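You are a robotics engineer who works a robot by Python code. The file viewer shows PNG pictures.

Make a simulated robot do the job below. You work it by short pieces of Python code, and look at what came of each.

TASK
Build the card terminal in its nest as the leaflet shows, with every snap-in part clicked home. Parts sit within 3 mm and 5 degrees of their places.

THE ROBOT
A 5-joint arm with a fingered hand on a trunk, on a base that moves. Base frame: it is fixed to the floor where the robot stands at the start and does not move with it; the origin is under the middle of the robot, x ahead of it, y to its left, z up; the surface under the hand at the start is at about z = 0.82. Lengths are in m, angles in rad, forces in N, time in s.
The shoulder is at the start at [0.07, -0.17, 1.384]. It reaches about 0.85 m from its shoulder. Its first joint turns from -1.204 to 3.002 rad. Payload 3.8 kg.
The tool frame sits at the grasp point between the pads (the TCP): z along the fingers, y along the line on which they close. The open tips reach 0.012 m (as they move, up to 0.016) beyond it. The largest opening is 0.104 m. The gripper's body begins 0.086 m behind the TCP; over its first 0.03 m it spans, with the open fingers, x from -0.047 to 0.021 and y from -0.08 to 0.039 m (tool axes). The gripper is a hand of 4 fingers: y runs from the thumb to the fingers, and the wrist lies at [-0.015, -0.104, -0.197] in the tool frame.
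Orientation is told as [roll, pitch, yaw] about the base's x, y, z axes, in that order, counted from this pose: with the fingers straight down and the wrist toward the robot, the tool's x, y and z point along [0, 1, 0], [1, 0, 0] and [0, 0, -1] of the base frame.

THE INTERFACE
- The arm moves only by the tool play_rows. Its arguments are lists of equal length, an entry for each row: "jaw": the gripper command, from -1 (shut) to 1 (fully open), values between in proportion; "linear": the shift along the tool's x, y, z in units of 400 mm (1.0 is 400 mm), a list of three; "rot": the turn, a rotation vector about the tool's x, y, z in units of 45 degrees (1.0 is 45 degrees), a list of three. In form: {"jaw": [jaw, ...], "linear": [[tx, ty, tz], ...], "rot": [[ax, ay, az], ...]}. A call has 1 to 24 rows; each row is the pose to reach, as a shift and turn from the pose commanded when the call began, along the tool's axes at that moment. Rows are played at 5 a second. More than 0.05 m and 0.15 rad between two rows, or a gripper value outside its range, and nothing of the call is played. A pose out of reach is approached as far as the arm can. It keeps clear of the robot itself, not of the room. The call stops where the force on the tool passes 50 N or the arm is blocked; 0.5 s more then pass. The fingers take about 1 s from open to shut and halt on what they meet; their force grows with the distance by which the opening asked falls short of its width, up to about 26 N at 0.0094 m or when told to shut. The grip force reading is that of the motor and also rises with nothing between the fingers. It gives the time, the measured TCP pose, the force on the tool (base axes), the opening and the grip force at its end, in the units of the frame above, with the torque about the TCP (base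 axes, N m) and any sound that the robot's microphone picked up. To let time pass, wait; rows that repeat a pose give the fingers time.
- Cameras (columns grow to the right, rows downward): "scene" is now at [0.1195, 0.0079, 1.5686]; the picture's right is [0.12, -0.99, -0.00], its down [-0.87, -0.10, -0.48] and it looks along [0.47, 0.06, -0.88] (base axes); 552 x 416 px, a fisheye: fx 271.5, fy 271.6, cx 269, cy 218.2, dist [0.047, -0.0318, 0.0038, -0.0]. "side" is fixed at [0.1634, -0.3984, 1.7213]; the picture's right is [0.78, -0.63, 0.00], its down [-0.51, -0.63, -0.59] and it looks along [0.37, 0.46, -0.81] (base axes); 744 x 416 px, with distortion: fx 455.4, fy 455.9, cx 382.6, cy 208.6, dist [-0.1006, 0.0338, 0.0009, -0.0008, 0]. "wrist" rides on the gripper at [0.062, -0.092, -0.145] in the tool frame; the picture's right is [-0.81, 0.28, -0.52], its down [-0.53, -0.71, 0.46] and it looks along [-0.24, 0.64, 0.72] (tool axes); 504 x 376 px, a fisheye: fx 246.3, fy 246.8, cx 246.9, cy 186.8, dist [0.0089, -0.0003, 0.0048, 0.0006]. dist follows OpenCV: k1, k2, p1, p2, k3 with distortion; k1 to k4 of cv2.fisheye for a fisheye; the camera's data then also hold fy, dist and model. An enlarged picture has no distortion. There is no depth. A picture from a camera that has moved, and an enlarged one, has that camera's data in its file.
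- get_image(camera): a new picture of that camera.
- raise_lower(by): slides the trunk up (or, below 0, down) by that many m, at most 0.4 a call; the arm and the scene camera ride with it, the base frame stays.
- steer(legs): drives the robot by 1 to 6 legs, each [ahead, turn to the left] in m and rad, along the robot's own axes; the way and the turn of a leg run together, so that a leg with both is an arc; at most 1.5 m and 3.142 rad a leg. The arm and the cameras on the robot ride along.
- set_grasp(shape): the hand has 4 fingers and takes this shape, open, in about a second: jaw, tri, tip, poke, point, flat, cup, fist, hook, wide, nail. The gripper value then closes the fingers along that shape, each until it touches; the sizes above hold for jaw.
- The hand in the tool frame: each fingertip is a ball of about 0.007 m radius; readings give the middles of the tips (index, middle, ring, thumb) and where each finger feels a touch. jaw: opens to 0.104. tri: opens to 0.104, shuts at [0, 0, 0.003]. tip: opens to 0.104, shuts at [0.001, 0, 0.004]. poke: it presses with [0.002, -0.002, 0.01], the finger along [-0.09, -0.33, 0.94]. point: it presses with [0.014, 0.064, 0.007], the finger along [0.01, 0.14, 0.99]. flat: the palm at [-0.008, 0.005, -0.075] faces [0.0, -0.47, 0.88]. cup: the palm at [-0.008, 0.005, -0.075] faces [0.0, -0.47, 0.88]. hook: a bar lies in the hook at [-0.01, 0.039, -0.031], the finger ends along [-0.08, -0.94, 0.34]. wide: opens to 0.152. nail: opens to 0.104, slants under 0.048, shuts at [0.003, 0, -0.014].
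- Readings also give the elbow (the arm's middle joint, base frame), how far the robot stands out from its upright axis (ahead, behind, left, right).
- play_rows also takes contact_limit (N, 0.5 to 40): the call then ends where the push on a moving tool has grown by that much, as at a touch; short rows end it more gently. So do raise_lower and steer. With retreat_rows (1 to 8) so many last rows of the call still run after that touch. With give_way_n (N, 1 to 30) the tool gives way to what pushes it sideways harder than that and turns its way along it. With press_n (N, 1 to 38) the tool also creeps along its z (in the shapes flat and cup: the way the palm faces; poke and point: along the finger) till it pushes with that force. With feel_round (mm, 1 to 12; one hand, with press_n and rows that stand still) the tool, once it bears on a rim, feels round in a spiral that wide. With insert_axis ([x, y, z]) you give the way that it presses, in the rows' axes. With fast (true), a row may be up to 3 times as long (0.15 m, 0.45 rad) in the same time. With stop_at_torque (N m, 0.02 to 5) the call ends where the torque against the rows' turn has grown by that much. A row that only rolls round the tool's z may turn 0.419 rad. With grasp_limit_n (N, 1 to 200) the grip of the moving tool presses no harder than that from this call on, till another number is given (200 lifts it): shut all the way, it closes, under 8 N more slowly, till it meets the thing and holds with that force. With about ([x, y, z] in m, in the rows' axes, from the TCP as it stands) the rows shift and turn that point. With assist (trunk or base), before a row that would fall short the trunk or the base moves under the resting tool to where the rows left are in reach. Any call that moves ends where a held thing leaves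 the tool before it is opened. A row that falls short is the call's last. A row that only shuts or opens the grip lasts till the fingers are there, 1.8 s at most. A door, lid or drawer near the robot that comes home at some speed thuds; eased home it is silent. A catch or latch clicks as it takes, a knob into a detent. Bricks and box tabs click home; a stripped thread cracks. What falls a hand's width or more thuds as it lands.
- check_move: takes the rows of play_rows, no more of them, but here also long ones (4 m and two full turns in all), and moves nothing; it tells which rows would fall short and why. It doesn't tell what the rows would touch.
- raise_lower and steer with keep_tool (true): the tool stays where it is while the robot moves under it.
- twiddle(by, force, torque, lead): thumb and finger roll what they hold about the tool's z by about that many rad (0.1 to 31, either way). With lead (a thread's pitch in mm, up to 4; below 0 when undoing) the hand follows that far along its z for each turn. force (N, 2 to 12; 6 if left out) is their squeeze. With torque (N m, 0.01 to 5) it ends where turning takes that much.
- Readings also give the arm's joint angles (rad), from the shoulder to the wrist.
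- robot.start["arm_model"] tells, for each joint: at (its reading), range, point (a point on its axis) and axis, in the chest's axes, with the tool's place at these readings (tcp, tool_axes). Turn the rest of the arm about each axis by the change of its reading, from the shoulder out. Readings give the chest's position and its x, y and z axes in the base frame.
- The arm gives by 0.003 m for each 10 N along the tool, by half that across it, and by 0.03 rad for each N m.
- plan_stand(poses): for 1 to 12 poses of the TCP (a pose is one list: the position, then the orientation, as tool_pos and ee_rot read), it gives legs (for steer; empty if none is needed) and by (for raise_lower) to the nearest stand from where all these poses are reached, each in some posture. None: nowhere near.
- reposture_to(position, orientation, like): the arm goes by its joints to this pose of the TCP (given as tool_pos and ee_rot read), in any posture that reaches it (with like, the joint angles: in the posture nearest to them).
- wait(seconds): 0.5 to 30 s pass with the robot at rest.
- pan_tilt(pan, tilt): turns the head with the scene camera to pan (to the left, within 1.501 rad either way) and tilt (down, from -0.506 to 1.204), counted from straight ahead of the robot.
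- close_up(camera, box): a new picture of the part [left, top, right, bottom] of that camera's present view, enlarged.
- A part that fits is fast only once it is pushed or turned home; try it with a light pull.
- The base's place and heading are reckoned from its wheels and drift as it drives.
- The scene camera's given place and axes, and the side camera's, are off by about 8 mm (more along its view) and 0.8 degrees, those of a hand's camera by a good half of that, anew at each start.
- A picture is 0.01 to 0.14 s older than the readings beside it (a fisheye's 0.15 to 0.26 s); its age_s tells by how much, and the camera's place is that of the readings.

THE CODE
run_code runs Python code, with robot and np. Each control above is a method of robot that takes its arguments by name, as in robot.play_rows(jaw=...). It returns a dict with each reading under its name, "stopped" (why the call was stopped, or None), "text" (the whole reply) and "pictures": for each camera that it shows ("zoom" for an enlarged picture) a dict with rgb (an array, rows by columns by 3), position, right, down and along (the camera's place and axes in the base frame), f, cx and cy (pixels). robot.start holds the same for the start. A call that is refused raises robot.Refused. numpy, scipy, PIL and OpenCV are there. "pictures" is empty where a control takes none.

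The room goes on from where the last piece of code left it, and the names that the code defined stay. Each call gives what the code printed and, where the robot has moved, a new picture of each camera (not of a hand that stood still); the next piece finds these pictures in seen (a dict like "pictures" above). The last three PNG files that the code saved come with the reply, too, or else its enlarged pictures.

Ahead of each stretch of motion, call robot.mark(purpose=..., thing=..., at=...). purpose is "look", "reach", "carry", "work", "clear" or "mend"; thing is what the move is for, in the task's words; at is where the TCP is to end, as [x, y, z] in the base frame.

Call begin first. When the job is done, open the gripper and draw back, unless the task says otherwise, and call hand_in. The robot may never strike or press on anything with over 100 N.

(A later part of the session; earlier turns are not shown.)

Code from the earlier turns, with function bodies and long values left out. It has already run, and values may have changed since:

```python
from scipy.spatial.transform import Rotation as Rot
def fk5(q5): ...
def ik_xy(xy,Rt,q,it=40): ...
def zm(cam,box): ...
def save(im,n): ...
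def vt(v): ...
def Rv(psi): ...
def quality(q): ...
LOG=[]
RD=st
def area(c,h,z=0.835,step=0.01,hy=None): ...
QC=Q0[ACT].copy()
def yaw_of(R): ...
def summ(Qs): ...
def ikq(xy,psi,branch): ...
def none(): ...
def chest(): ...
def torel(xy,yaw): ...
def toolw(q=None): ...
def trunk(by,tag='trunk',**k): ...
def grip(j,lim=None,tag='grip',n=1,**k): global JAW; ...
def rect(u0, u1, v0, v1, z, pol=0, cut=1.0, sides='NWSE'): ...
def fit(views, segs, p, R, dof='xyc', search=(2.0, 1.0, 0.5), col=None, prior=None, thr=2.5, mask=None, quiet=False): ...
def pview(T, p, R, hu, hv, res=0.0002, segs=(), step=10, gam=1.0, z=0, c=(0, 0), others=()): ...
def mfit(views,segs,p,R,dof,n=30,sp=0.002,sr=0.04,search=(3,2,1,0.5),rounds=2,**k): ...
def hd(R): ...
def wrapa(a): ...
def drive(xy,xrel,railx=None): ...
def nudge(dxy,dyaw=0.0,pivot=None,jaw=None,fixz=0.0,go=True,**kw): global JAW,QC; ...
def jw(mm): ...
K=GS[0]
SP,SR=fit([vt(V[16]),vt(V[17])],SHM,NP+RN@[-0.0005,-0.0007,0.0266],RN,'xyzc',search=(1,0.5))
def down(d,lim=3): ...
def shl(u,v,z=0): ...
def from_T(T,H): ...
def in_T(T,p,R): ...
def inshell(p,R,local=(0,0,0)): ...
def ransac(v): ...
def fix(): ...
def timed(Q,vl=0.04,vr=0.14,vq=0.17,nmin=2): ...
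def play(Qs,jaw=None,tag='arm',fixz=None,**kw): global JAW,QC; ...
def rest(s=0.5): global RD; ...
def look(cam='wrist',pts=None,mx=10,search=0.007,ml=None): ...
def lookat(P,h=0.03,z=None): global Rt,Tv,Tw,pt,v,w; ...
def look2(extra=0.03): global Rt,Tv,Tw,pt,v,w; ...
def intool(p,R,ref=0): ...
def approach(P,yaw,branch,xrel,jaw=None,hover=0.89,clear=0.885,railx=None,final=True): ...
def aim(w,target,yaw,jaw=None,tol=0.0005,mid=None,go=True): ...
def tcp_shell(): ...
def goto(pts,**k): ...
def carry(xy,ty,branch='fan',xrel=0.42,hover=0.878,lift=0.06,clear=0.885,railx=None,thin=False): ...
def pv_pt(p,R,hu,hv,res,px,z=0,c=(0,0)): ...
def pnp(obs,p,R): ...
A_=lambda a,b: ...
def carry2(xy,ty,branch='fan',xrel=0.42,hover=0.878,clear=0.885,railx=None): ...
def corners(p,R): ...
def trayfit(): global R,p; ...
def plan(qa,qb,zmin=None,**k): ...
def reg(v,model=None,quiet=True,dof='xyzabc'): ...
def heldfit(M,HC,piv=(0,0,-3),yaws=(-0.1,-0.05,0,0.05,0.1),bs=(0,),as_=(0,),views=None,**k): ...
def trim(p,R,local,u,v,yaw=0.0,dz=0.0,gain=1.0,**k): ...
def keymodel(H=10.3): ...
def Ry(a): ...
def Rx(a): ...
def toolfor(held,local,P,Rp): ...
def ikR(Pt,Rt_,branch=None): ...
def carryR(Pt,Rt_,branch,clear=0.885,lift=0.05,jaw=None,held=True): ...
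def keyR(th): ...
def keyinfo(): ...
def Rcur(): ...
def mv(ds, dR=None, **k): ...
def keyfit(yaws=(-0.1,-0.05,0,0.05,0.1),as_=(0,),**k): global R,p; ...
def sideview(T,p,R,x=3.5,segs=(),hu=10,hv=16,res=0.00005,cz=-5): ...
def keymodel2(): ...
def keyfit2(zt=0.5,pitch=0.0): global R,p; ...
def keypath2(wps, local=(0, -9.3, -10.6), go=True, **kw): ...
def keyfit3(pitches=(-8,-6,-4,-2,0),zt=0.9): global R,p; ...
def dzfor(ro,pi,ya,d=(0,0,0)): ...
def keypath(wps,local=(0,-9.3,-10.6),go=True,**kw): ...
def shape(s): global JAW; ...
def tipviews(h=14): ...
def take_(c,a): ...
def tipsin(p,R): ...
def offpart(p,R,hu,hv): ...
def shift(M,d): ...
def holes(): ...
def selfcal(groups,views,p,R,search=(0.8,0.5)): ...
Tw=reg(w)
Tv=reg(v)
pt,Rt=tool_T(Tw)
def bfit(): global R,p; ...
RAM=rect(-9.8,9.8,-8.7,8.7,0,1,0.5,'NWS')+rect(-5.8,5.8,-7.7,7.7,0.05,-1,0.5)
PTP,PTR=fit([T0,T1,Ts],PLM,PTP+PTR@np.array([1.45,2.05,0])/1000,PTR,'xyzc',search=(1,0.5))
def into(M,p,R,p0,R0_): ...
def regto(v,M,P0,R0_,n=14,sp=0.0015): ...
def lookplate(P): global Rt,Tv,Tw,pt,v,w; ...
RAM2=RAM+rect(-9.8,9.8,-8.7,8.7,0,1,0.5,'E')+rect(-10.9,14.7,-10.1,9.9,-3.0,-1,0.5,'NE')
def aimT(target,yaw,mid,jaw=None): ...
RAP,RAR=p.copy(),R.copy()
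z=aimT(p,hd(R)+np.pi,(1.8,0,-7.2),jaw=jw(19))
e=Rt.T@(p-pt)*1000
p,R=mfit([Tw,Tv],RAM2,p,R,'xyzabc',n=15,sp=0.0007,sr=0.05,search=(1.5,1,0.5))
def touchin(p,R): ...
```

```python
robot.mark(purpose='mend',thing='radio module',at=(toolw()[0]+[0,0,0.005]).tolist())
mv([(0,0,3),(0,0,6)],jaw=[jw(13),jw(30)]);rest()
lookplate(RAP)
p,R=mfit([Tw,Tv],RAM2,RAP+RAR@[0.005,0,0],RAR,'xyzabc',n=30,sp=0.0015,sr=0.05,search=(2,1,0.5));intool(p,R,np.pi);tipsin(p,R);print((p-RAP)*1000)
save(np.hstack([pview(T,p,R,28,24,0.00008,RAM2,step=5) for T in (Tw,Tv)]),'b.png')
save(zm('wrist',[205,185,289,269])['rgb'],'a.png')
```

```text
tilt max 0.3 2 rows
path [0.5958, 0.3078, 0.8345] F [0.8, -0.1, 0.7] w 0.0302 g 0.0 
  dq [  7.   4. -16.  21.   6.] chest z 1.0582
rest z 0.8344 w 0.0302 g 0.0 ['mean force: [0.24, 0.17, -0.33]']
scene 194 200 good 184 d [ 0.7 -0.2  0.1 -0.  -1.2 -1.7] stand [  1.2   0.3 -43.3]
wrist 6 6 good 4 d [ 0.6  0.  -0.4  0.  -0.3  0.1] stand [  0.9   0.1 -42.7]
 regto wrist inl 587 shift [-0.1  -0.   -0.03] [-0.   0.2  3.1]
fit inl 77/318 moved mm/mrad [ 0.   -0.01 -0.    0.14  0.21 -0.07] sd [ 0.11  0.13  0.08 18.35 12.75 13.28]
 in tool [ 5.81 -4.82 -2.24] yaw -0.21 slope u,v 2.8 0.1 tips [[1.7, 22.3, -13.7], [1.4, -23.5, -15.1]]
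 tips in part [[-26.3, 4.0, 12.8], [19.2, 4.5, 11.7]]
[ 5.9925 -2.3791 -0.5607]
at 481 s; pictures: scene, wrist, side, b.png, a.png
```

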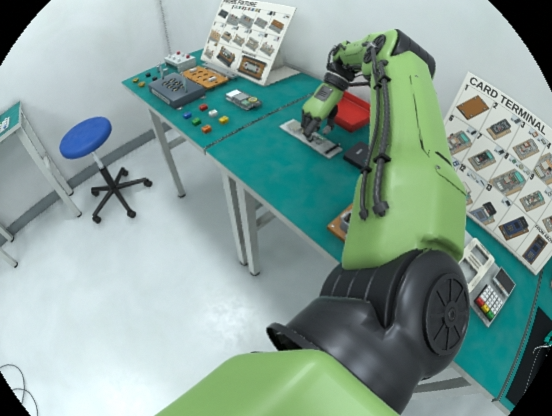

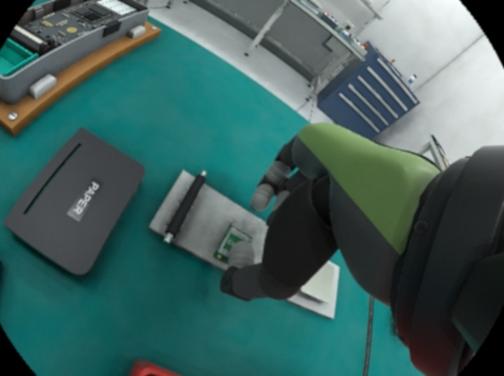

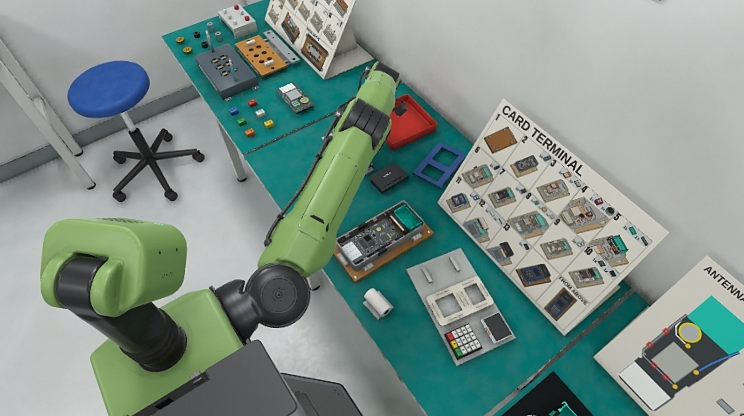

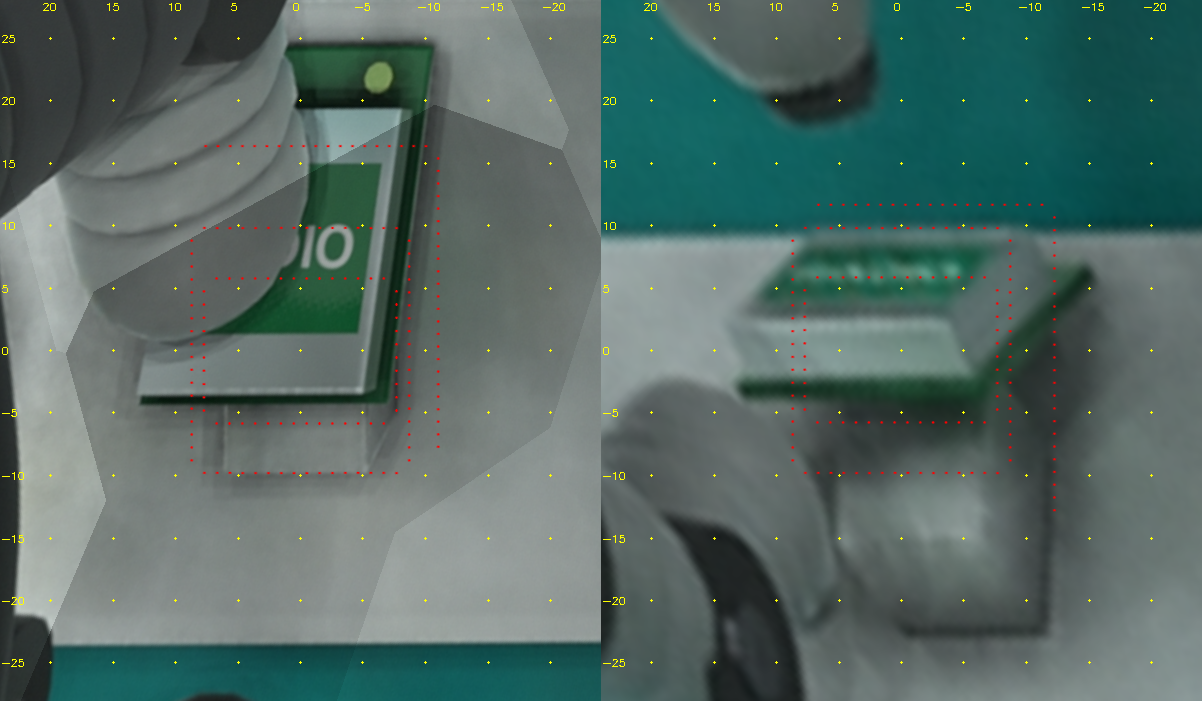

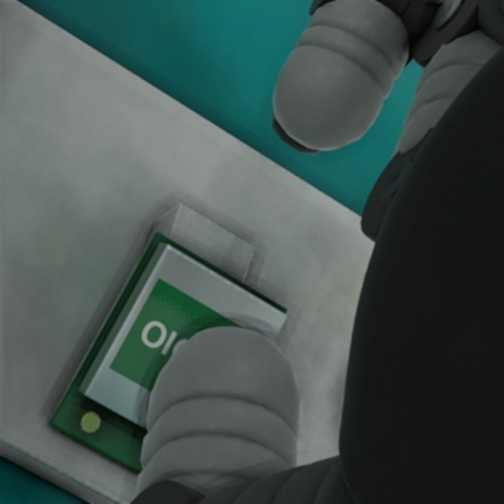

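```python
cw,cv=Tw[0]['position'],Tv[0]['position'];P_=lambda x,y:pv_pt(p,R,28,24,0.00008,(x,y))
obs=[(cw,P_(402,108),(9.8,-8.7,0)),(cw,P_(364,392),(-9.8,-8.7,0)),(cw,P_(140,394),(-9.8,8.7,0)),(cw,P_(433,46),(14.7,-10,-3.2)),(cw,P_(382,163),(5.8,-7.7,0)),(cw,P_(358,332),(-5.8,-7.7,0)),
(cv,P_(950-601,318),(-9.8,-8.7,0)),(cv,P_(727-601,320),(-9.8,8.7,0)),(cv,P_(1026-601,232),(9.8,-8.7,0))]
p1,R1=pnp(obs,p+R@[0.006,0,-0.003],R@Ry(0.5))
RAM2=RAM+rect(-9.8,9.8,-8.7,8.7,0,1,0.5,'E')+rect(-10.9,14.8,-10.0,10,-3.2,-1,0.5,'NE')
p,R=fit([Tw,Tv],RAM2,p1,R1,'xyzabc',search=(0.8,0.5));intool(p,R,np.pi);print(p,np.degrees(np.arcsin(R[2,0])))
for L in [(14.8,0,-4.3),(-10.9,0,-4.3),(1.9,0,-1.3)]: print(L,PTR.T@(p+R@np.array(L)*K/1000-PTP)*1000)
save(np.hstack([pview(T,p,R,22,20,0.00008,RAM2,step=5) for T in (Tw,Tv)]),'b.png')
G=p+R@np.array([1.9,0,-1.3])*K/1000
for th in (0,15,20,25,30):
    Rt_=R@Ry(np.arcsin(R[2,0]))@Ry(np.radians(th))@Rv(np.pi/2)
    try:
        q=ikR(G,Rt_,'fan');print(th,np.round(q,2),fk5(q)[0],np.round(quality(q)[1],1),Rt_[:,2])
    except Exception as e: print(th,'fail',e)
```

```text
res [0.15 0.04 0.22 0.08 0.08 0.08 0.17 0.   0.48]
fit inl 137/318 moved mm/mrad [  0.04   0.1    0.05  45.83 -13.87  -7.03] sd [ 0.06  0.07  0.12 13.35 14.5   8.  ]
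 in tool [  3.11 -12.37  -1.26] yaw 0.63 slope u,v -25.8 2.7 tips [[1.7, 22.3, -13.7], [1.4, -23.5, -15.1]]
[0.6198 0.2762 0.8363] -26.81766198106234
(14.8, 0, -4.3) [ 23.2234 -30.6563   0.3147]
(-10.9, 0, -4.3) [  0.0996 -30.7772  12.0045]
(1.9, 0, -1.3) [ 12.9799 -30.8723   8.8778]
0 [-0.88  1.7   1.49  0.06  1.73] [ 0.4216 -0.5472 -0.3975] [ 0.9 -0.2] [ 0.0039  0.0478 -0.9989]
15 [-0.83  1.68  1.31  0.45  1.88] [ 0.4216 -0.5472 -0.3661] [ 1.  -0.5] [-0.2539  0.0705 -0.9647]
20 [-0.81  1.68  1.25  0.58  1.93] [ 0.4216 -0.5472 -0.3493] [ 1.1 -0.7] [-0.3368  0.0771 -0.9384]
25 [-0.78  1.68  1.19  0.71  1.99] [ 0.4216 -0.5472 -0.3291] [ 1.2 -0.8] [-0.4172  0.0831 -0.905 ]
30 [-0.75  1.68  1.13  0.83  2.05] [ 0.4216 -0.5472 -0.3057] [ 1.3 -1. ] [-0.4944  0.0885 -0.8647]
at 481 s; pictures: b.png
```

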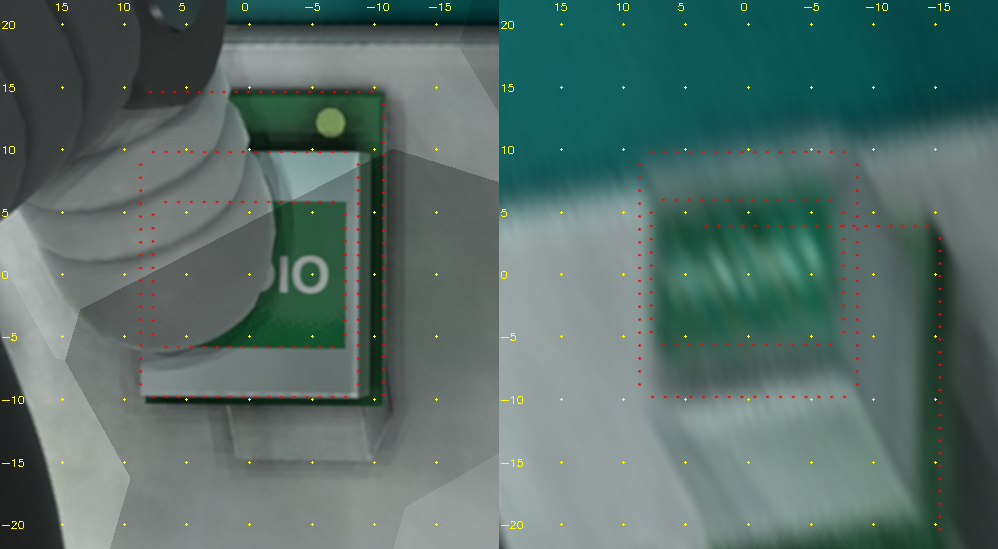

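```python
RAP2,RAR2=p1.copy(),R1.copy();print(np.degrees(np.arcsin(RAR2[2,:2])),np.degrees(hd(RAR2)))
GL=np.array([1.2,0,-1.2]);G=RAP2+RAR2@GL*K/1000;Rg=RAR2@Rv(np.pi/2);MID=np.array([0.0008,-0.0006,0.0035])
Pt=G-Rg@MID+[0,0,0.022];print(Pt,Rg[:,2])
robot.mark(purpose='mend',thing='radio module',at=(G-Rg@MID).tolist())
qb=ikR(Pt,Rg,'fan');zr=np.array([fk5(q)[0][2] for q in plan(QC,qb)]);print(zr)
trunk(0.872-zr.min()-chest()[0][2]);shape('tip')
qb=ikR(Pt,Rg,'fan');Qs=timed(plan(QC,qb));summ(Qs);play(Qs,jw(26))
trunk(Pt[2]-toolw()[0][2]);rest()
lookplate(RAP2)
p,R=mfit([Tw],RAM2,RAP2,RAR2,'xy',n=5,sp=0.0005,search=(1,0.5));intool(p,R,-np.pi/2+np.pi);tipsin(p,R);print((p-RAP2)*1000)
save(np.hstack([pview(T,p,R,25,28,0.0001,RAM2,step=5) for T in (Tw,Tv)]),'b.png')
```

```text
[-27.6054   0.5945] -3.5448489388463353
[0.6226 0.2765 0.8594] [-0.4617  0.0403 -0.8861]
[-0.2308 -0.2344 -0.2382 -0.2422 -0.2464 -0.2507 -0.2551 -0.2595 -0.2641 -0.2686 -0.2733 -0.2782 -0.2837 -0.2915 -0.3077]
trunk [0.5954, 0.3075, 0.9545] F [-0.1, -0.4, -0.2] w 0.0302 g 0.0 
  chest z 1.1791 moved 0.1209 dq [  7.   4. -14.  19.   6.]
shape [0.5949, 0.3068, 0.9555] F [-0.3, 0.5, 0.0] w 0.0979 g 0.1 
[[-0.9, 58.2, 2.7], [-7.7, -4.0, -47.2], [-24.7, -7.5, -55.7], [1.2, -57.6, 2.3]]
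15 rows; min [ 0.422  -0.6017 -0.3067] max [ 0.4606 -0.5359 -0.2323] tilt 27.6
arm [0.6101, 0.3046, 0.8733] F [-0.4, 0.2, -0.4] w 0.0259 g 0.0 
  dq [ 3.  0.  2. -2. -2.] chest z 1.1791
trunk [0.6085, 0.3049, 0.8608] F [-0.3, -0.4, -0.4] w 0.0243 g 0.0 
  chest z 1.1704 moved -0.0087 dq [ -0.  -2.   7. -11.  -5.]
rest z 0.8604 w 0.0243 g 0.0 ['mean force: [0.25, 0.05, 0.08]']
scene 140 142 good 135 d [ 0.7  0.3 -0.2 -0.  -0.4 -0.6] stand [  1.4   0.9 -43.5]
wrist 27 30 good 21 d [-0.2 -1.  -0.2  0.  -0.1 -0.6] stand [  1.4   0.5 -43.1]
 regto wrist inl 365 shift [0.56 0.04 0.67] [-0.2  0.   1.4]
fit inl 41/159 moved mm/mrad [-0. -0.  0.  0.  0.  0.] sd [0.09 0.1 ]
 in tool [-8.95 -0.94 23.1 ] yaw 0.39 slope u,v -26.5 0.6 tips [[0.0, 19.6, 3.9], [0.4, -21.2, 3.6]]
 tips in part [[-9.0, 20.3, 19.0], [-9.4, -20.1, 19.2]]
[ 0.0757  0.3344 -0.0242]
at 491 s; pictures: scene, wrist, side, b.png
```

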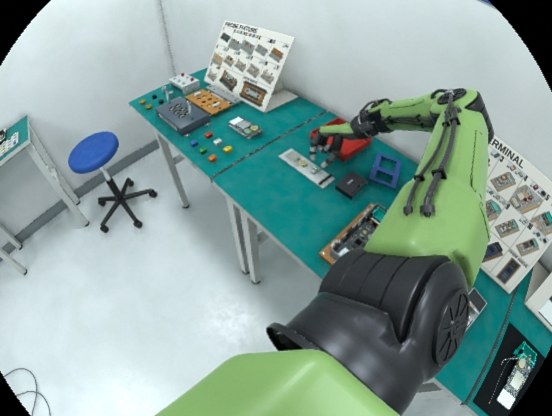

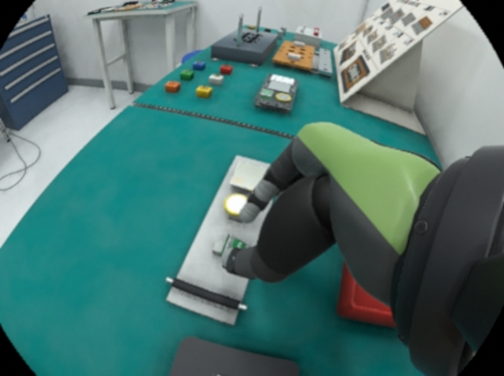

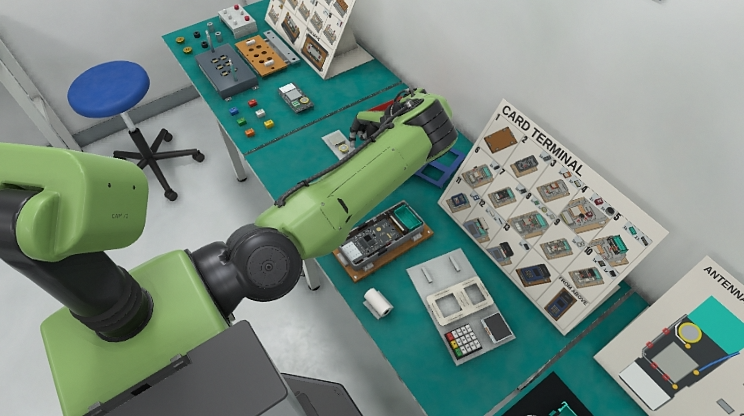

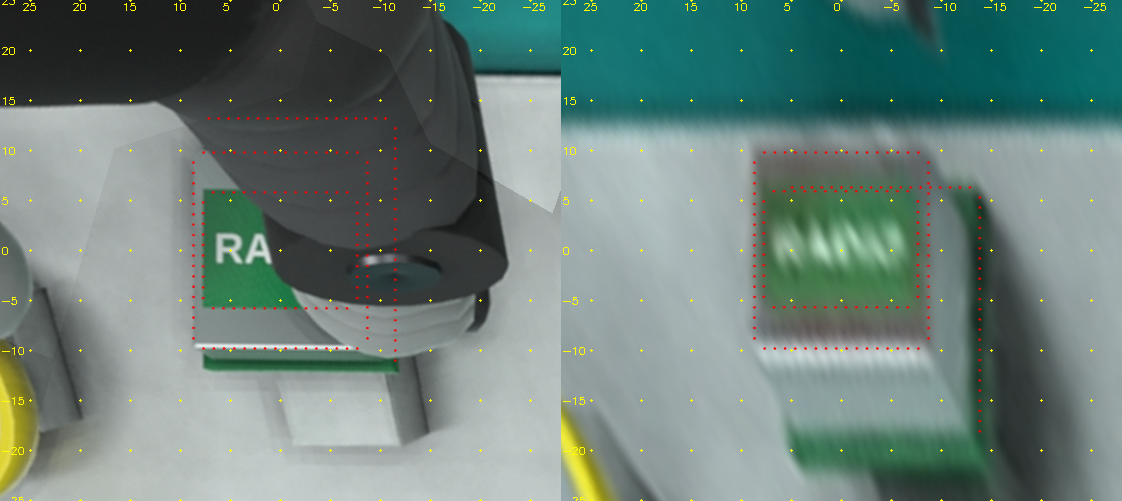

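```python
Mw=pt+Rt@MID;G=p+R@GL*K/1000;print((G-Mw)*1000)
down(Mw[2]-G[2],2);rest()
lookplate(RAP2)
p,R=mfit([Tw],RAM2,RAP2,RAR2,'xy',n=5,sp=0.0005,search=(1,0.5));tipsin(p,R);print((p-RAP2)*1000)
save(np.hstack([pview(T,p,R,25,28,0.0001,RAM2,step=5) for T in (Tw,Tv)]),'b.png')
save(zm('wrist',[205,185,289,269])['rgb'],'a.png')
```

```text
[  0.1995  -0.0745 -23.5189]
trunk [0.6107, 0.3039, 0.8362] F [-1.0, 0.9, 0.2] w 0.0246 g 0.1 | touch: [-, -, -, [-0.005, -0.0229, 0.0123]] | stopped: contact
  chest z 1.143 moved -0.0274 dq [ 1.  0.  2. -2. -4.]
rest z 0.8362 w 0.0248 g 0.1 ['mean force: [-0.15, 0.13, 0.62]', 'touch: [-, -, -, [-0.005, -0.0231, 0.0123]]']
scene 141 144 good 134 d [ 0.8  0.4 -0.3 -0.  -0.6 -0.9] stand [  1.1   0.8 -43.6]
wrist 22 27 good 18 d [-1.5 -0.8 -1.9 -0.5  0.2 -0.4] stand [  0.6   0.2 -42.2]
 regto wrist inl 388 shift [0.57 0.03 0.45] [-0.1  0.1  1.1]
fit inl 100/159 moved mm/mrad [0.01 0.04 0.   0.   0.   0.  ] sd [0.07 0.08]
 tips in part [[1.5, 20.5, -1.5], [-0.1, -20.0, -0.9]]
[ 0.3118  0.2611 -0.1506]
at 494 s; pictures: scene, wrist, side, b.png, a.png
```

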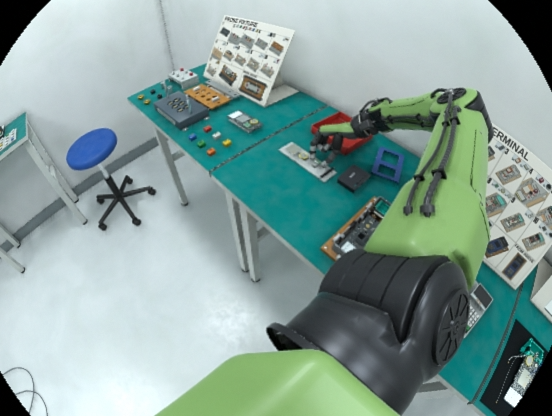

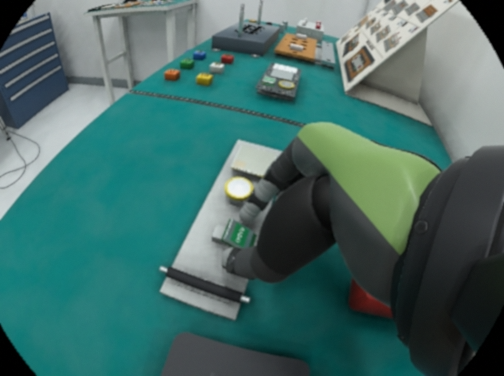

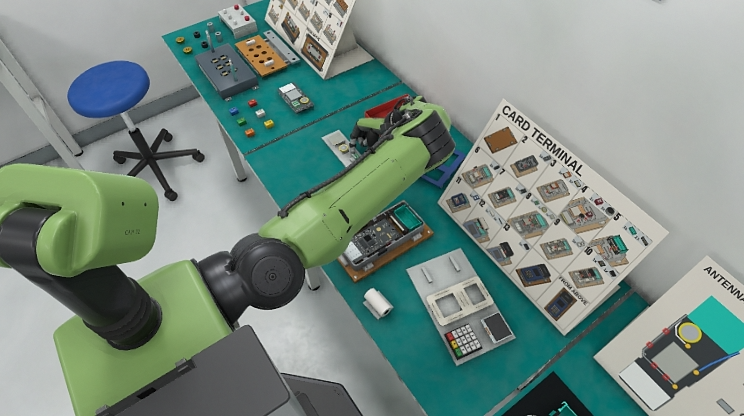

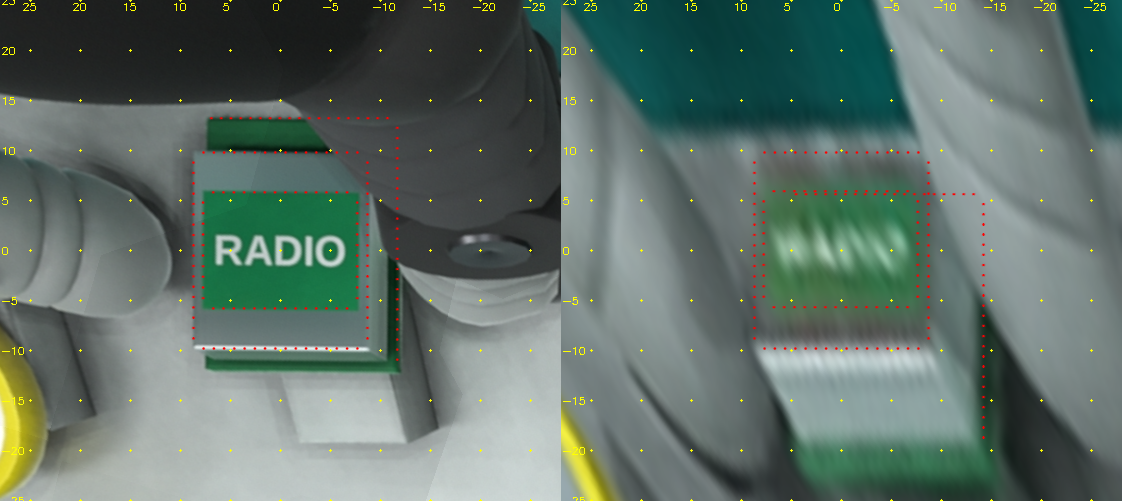

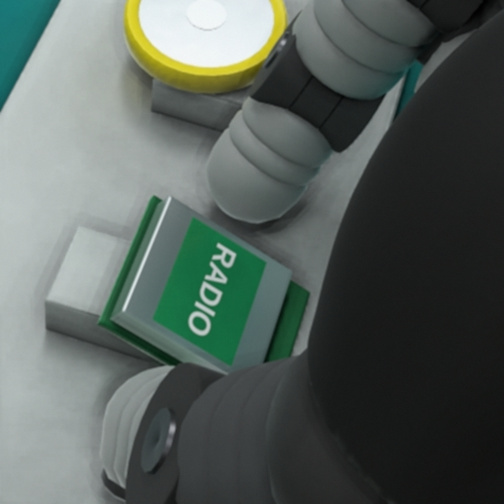

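```python
import inspect
none()
```

```text
at 494 s; pictures: none, as the robot has not moved
```

```python
none()
```

```text
at 494 s; pictures: none, as the robot has not moved
```

```python
lookplate(RAP2)
print(RD['gripper_width'],RD['force'] if 'force' in RD else RD.keys())
tipsin(RAP2,RAR2)
save(np.hstack([pview(Tw,RAP2,RAR2,30,35,res=0.00012,segs=RAM2),pview(Tv,RAP2,RAR2,30,35,res=0.00012,segs=RAM2)]),'a.png')
```

```text
scene 87 144 good 138 d [ 1.   0.8  0.5 -0.  -1.  -0.7] stand [  0.7   0.5 -42.7]
wrist 23 27 good 18 d [-1.5 -0.9 -1.9 -0.5  0.1 -0.4] stand [  0.6   0.2 -42.2]
 regto wrist inl 376 shift [0.56 0.02 0.49] [-0.1  0.1  1.4]
0.0248 dict_keys(['stopped', 'text', 'time', 'tool_pos', 'ee_rot', 'ft_force', 'mean force', 'moment', 'gripper_width', 'grip_force', 'shape', 'fingertips', 'touch', 'joint angles', 'elbow', 'trunk travel left (down, up)', 'robot x, y, heading', 'stands out', 'chest position', 'chest axes', 'head pan, tilt', 'pictures'])
 tips in part [[1.8, 20.7, -1.5], [0.2, -19.7, -0.9]]
at 494 s; pictures: a.png
```

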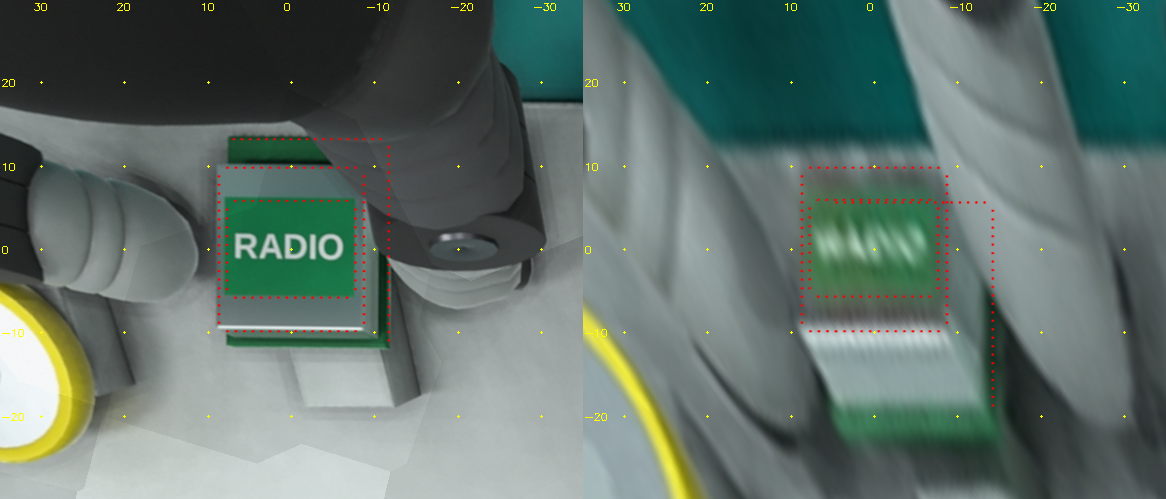

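```python
robot.mark(purpose='mend',thing='radio module',at=[float(x) for x in toolw()[0]])
r=grip(-1,7)
r=rest(0.5)
print(r['ft_force'],r['touch'],np.round(np.array(r['fingertips'])*1000,1)[[0,3]])
lookplate(RAP2)
tipsin(RAP2,RAR2);touchin(RAP2,RAR2)
save(np.hstack([pview(Tw,RAP2,RAR2,30,35,res=0.00012,segs=RAM2),pview(Tv,RAP2,RAR2,30,35,res=0.00012,segs=RAM2)]),'a.png')
```

```text
grip [0.6108, 0.3037, 0.8362] F [0.5, -0.7, 1.2] w 0.0145 g 3.2 | mean force: [-0.13, -0.38, 1.46] | touch: [[0.0007, 0.0092, 0.0037], -, -, [-0.0014, -0.0138, 0.0056]]
  tips [[1.5, 13.7, 4.3], [-9.0, -3.3, -50.9], [-25.6, -6.8, -61.4], [1.5, -17.2, 3.2]]
rest z 0.8363 w 0.0145 g 3.0 ['mean force: [0.67, -0.21, 0.97]', 'touch: [[0.0005, 0.009, 0.0039], -, -, [-0.0007, -0.0134, 0.006]]']
[0.1, -1.1, 1.8] [[0.0005, 0.009, 0.0039], None, None, [-0.0007, -0.0134, 0.006]] [[  0.3  13.9   4.3]
 [  1.5 -17.2   3.2]]
scene 144 145 good 137 d [ 0.9  0.3 -0.2 -0.  -0.7 -1. ] stand [  1.    0.8 -43.5]
wrist 22 27 good 17 d [-1.6 -0.8 -1.9 -0.5  0.2 -0.5] stand [  0.6   0.1 -42.3]
 regto wrist inl 387 shift [ 0.66 -0.21  0.73] [-0.2  0.2  1.2]
 tips in part [[1.7, 14.9, -1.9], [0.6, -15.9, -0.8]]
 touches in part [[1.5, 10.1, -1.5], None, None, [2.7, -12.2, -3.6]]
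at 496 s; pictures: scene, wrist, side, a.png
```

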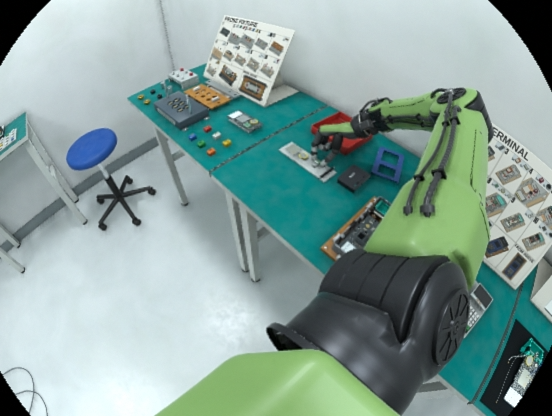

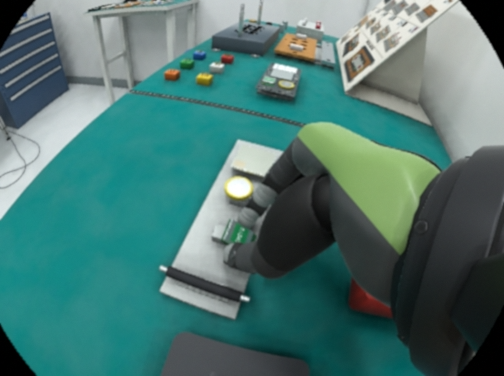

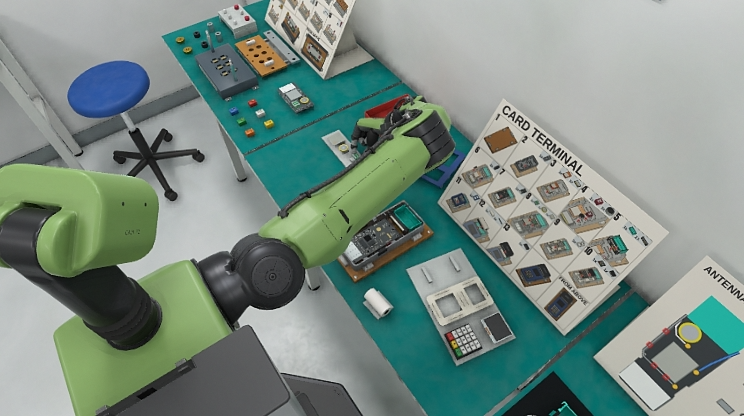

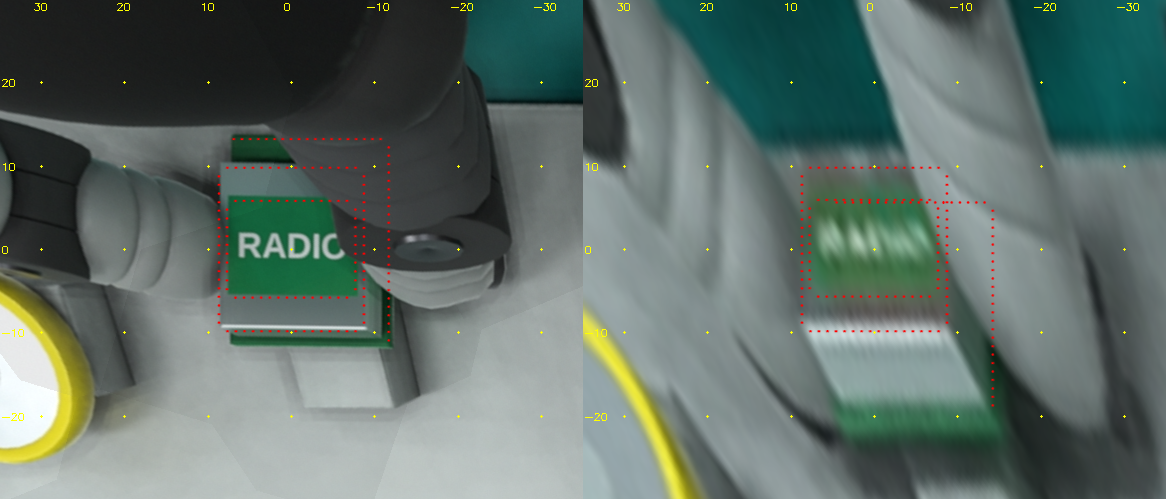

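```python
print([(t,r['gripper_width'],r['grip_force']) for t,r in LOG if t in('grip',)][-30:])
p,R=mfit([Tw,Tv],RAM2,RAP2,RAR2,'xyzabc',n=10,sp=0.0004,sr=0.02,search=(1,0.5))
print(p,np.degrees(Rot.from_matrix(R).as_euler('ZYX')))
tipsin(p,R)
print('radio in tool',np.round(Rt.T@(p-pt)*1000,1),np.round(Rt.T@R,3))
save(np.hstack([pview(Tw,p,R,30,35,res=0.00012,segs=RAM2),pview(Tv,p,R,30,35,res=0.00012,segs=RAM2)]),'a.png')
```

```text
[('grip', 0.0734, 11.3), ('grip', 0.0977, 0.0), ('grip', 0.03, 7.0), ('grip', 0.0381, 0.1), ('grip', 0.0, 3.3), ('grip', 0.0496, 8.4), ('grip', 0.0544, 0.1), ('grip', 0.0, 3.5), ('grip', 0.0164, 6.9), ('grip', 0.0228, 0.0), ('grip', 0.0203, 4.8), ('grip', 0.0, 2.8), ('grip', 0.0, 9.1), ('grip', 0.0056, 0.0), ('grip', 0.0078, 8.6), ('grip', 0.0156, 0.1), ('grip', 0.0003, 9.1), ('grip', 0.0009, 5.7), ('grip', 0.001, 12.2), ('grip', 0.001, 20.2), ('grip', 0.0114, 0.0), ('grip', 0.0002, 12.4), ('grip', 0.0, 5.8), ('grip', 0.0118, 0.0), ('grip', 0.0353, 0.0), ('grip', 0.0317, 6.9), ('grip', 0.0409, 0.0), ('grip', 0.019, 0.1), ('grip', 0.0145, 3.2)]
fit inl 108/318 moved mm/mrad [ 0.02  0.04 -0.06 -0.95 -0.16  0.26] sd [ 0.1   0.18  0.24 13.93 17.09  8.92]
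[0.6201 0.2756 0.8366] [-4.3956 25.8263  0.8424]
 tips in part [[1.2, 15.4, -2.5], [0.5, -15.4, -1.1]]
radio in tool [ 1.8 -1.6  2. ] [[-0.999 -0.014  0.03 ]
 [-0.015  1.    -0.009]
 [-0.03  -0.009 -1.   ]]
at 496 s; pictures: a.png
```

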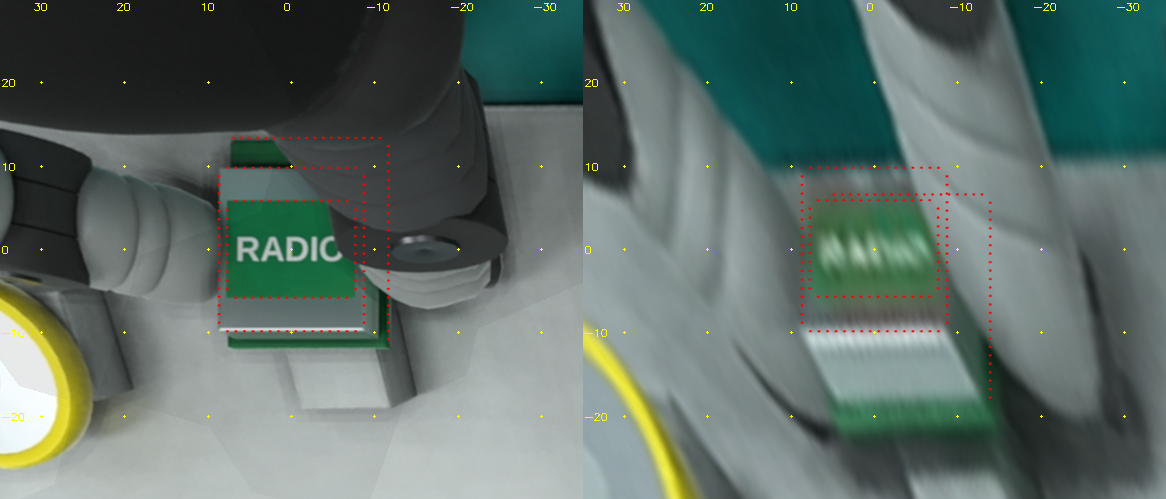

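```python
HC=in_T(Tw,p,R);HELD=(Rt.T@(p-pt),Rt.T@R)
Pp=shl(4.15,-14.0);Pp[2]=SP[2]+0.028
Pt,Rt_=toolfor(HELD,(1.9,0,-4.3),Pp,SR)
print(Pt,np.round(Rt_,3),torel(Pt,0))
robot.mark(purpose='carry',thing='radio module',at=[float(Pt[0]),float(Pt[1]),float(SP[2])])
r=trunk(0.045);r=rest()
print(r['touch'])
a=area(toolw()[0],0.025,z=toolw()[0][2]);w=look('wrist',a,mx=4,ml=0);Tw=vt(w);p,R=from_T(Tw,HC)
save(pview(Tw,p,R,30,35,res=0.00012,segs=RAM2),'a.png')
```

```text
[0.5154 0.027  0.8927] [[-0.999  0.041 -0.03 ]
 [ 0.041  0.999 -0.009]
 [ 0.03  -0.01  -1.   ]] (array([ 0.1665, -0.4564]), np.float64(-1.5151945978999528))
trunk [0.6088, 0.3025, 0.8819] F [-0.3, 0.1, -1.0] w 0.0141 g 3.2 | touch: [[0.0008, 0.0096, 0.0041], -, -, [0.0003, -0.0111, 0.0035]]
  chest z 1.1895 moved 0.0465 dq [-1. -3.  3. -4. -1.]
rest z 0.8819 w 0.0141 g 3.7 ['mean force: [-0.01, -0.3, 0.44]', 'touch: [[0.0003, 0.0093, 0.0032], -, -, [0.0007, -0.0107, 0.0029]]']
[[0.0003, 0.0093, 0.0032], None, None, [0.0007, -0.0107, 0.0029]]
wrist 44 43 good 25 d [-2.1 -0.6  0.3  0.  -0.  -0. ] stand [  1.3  -2.6 -41.7]
at 497 s; pictures: scene, wrist, side, a.png
```

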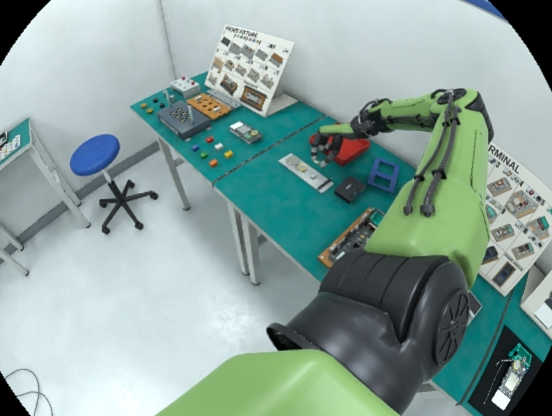

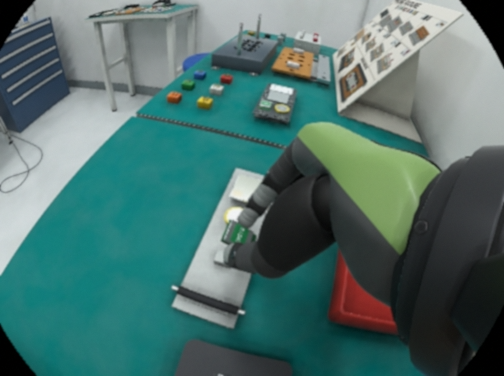

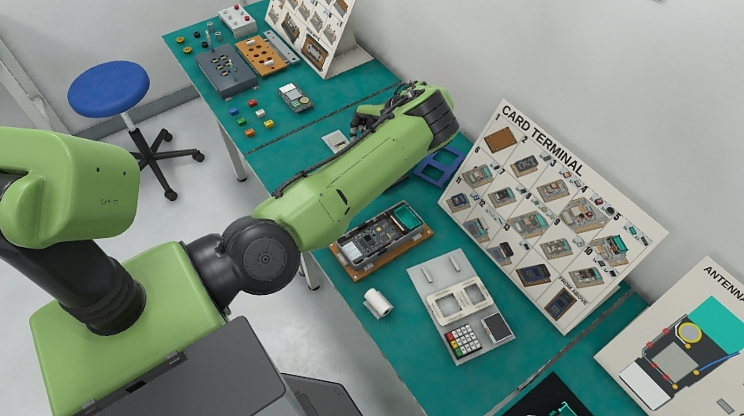

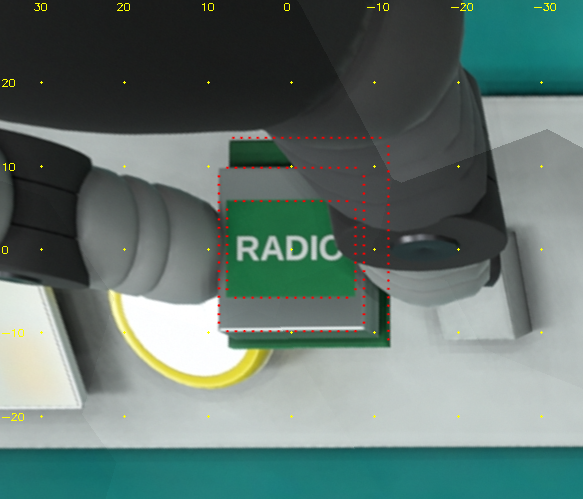

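```python
c,Rc=chest();Rr=Rc.T@Rt_;rel=np.array([0.39,-0.4564]);qb=ik_xy(rel,Rr,ikq(rel,yaw_of(Rr),'fan'),80)[0];Q=plan(QC,qb);zr=np.array([fk5(q)[0][2] for q in Q])+c[2];print(np.round(zr,3),qb,QC,SP)
need=0.897-zr.min()
if need>0.002: trunk(need)
drive(Pt,0.39);rest(1.0);fix()
print(RD['touch'])
carryR(Pt,Rt_,'fan',clear=0.888,lift=0.0)
look2()
p,R=from_T(Tw,HC);inshell(p,R)
save(np.hstack([pview(Tw,p,R,30,35,res=0.00012,segs=RAM2),pview(Tv,p,R,30,35,res=0.00012,segs=RAM2)]),'a.png')
```

```text
[0.883 0.878 0.868 0.857 0.845 0.835 0.824 0.815 0.805 0.797 0.79  0.783 0.776 0.77  0.764] [-0.9311  1.6946  1.7726 -0.1694  1.7007] [-0.791  1.726  1.121  0.826  2.047] [0.512  0.0397 0.8585]
trunk [0.6099, 0.3045, 1.0147] F [0.7, 0.3, -0.1] w 0.0141 g 2.8 | touch: [[-0.0004, 0.0094, 0.0042], -, -, [-0.0002, -0.0115, 0.0035]]
  chest z 1.3227 moved 0.1332 dq [-1. -2.  1. -2. -1.]
drive -0.221 turn 0.000 lat 0.002
steer [0.605, 0.08, 1.0146] F [-0.4, -0.4, -0.6] w 0.0141 g 2.6 | touch: [[0.0003, 0.0084, 0.0035], -, -, [0.0001, -0.0102, 0.0022]]
  odo [0.0508, -0.3358, 1.56] chest [0.0505, -0.3365, 1.3217] q [-0.791, 1.726, 0.0, 1.122, 0.0, 0.824, 2.047]
rest z 1.0159 w 0.0137 g 3.6 ['mean force: [-0.33, 0.11, 0.06]', 'touch: [[-0.0006, 0.0092, 0.0046], -, -, [-0.0019, -0.0117, 0.0028]]']
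fix 156 146 147 good 141 stand [  3.    8.2 -43.8] chest [ 0.0392 -0.3296  1.3225] heading 86.7
[[-0.0006, 0.0092, 0.0046], None, None, [-0.0019, -0.0117, 0.0028]]
rest z 1.0159 w 0.0137 g 3.3 ['mean force: [-0.08, 0.01, 0.09]', 'touch: [[0.0003, 0.0091, 0.0042], -, -, [-0.0009, -0.0105, 0.0033]]']
11 rows; min [ 0.3831 -0.5918 -0.4308] max [ 0.4582 -0.4552 -0.3073] tilt 25.2
arm [0.5101, 0.0408, 0.8921] F [-0.6, -0.1, -0.1] w 0.0155 g 3.1 | touch: [[0.0004, 0.0098, 0.0038], -, -, [0.0001, -0.0108, 0.0028]]
  dq [-0. -4.  5. -7. -3.] chest z 1.3228
rest z 0.8922 w 0.0155 g 3.4 ['mean force: [-0.03, 0.02, 0.17]', 'touch: [[-0.0005, 0.0088, 0.0039], -, -, [0.0002, -0.0109, 0.0028]]']
scene 104 102 good 98 d [ 0.7  0.3 -0.3  0.   0.3  0.4] stand [  3.    7.6 -43.5]
wrist 26 27 good 23 d [-1.2 -1.   0.2  0.1  0.1  0.1] stand [  3.3   7.6 -43.9]
 reg wrist inl 733 shift [ 0.71  0.94 -0.76] [ 0.1  0.1 -3.8]
 reg scene inl 620 shift [ 0.28  0.7  -0.  ] [ 0.1  0.1 -1. ]
 tips in shell [[2.2, -1.5, 29.4], [3.0, -31.6, 31.4]] tool yaw 90.97
 in shell [  1.03 -16.85  31.95] yaw 0.13 slope u,v 0.0 -0.0 deg
at 506 s; pictures: scene, wrist, side, a.png
```

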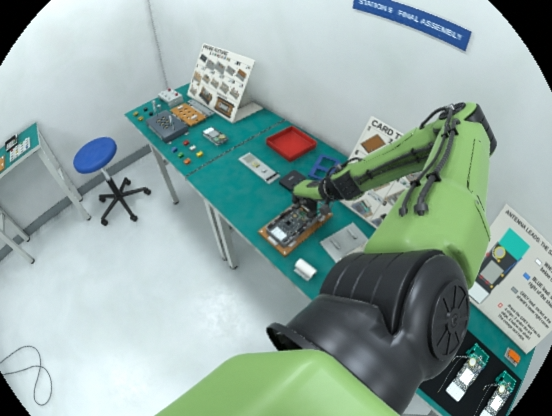

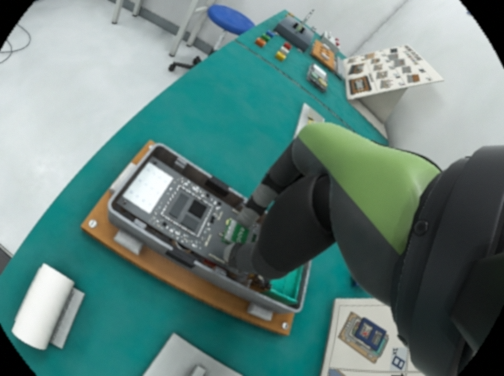

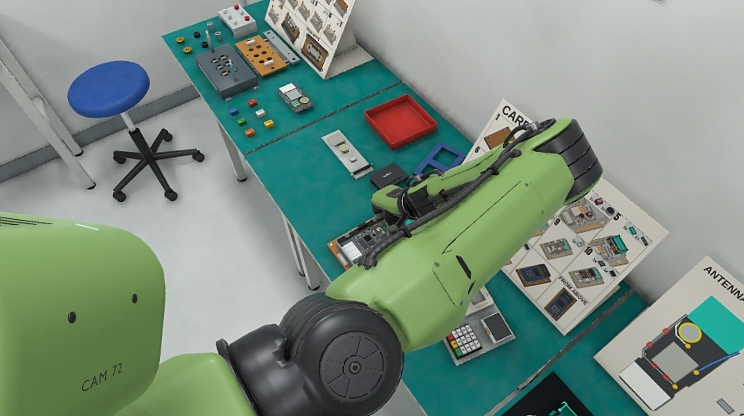

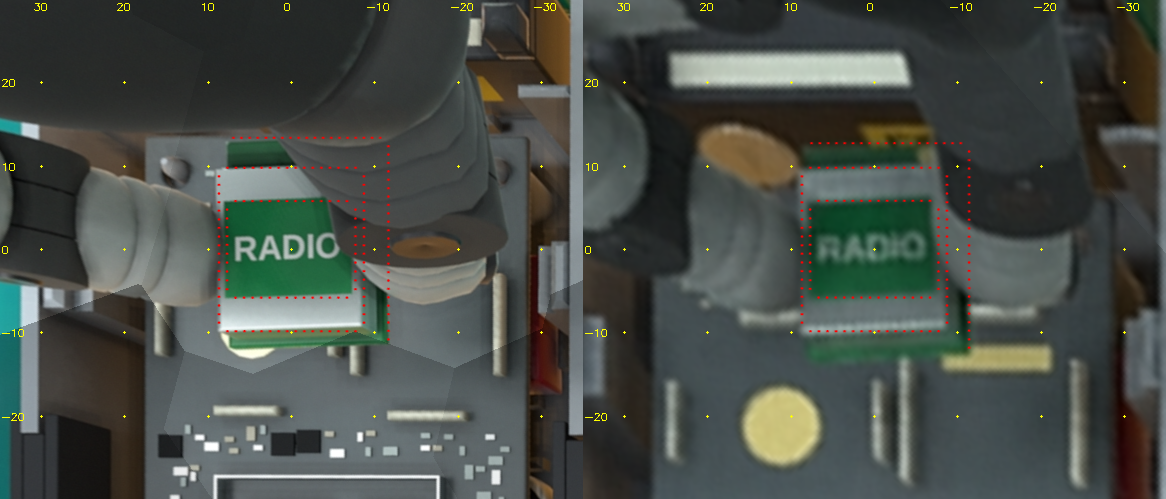

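```python
p,R=heldfit(RAM2,HC,piv=(1,0,-2),yaws=(-0.06,-0.03,0,0.03,0.06))
inshell(p,R);tipsin(p,R);HC=in_T(Tw,p,R)
A=np.hstack([pview(Tw,p,R,20,30,res=0.00012,segs=RAM2),pview(Tv,p,R,20,30,res=0.00012,segs=RAM2)])
B=np.hstack([pview(T,SP,SR,28,30,res=0.00012,z=-6.55,c=(4,-14),step=5) for T in (Tw,Tv)])
save(np.vstack([A,B]),'a.png')
```

```text
[197, 197, 196, 195, 166]
fit inl 183/318 moved mm/mrad [-0.   -0.    0.   -0.09 -0.21  0.  ] sd [ 0.14  0.16  0.28 12.3  10.46  7.19]
 in shell [  1.37 -16.41  31.65] yaw 1.85 slope u,v -0.0 -1.6 deg
 tips in part [[1.3, 15.0, -1.8], [1.1, -15.2, -0.7]]
at 506 s; pictures: a.png
```

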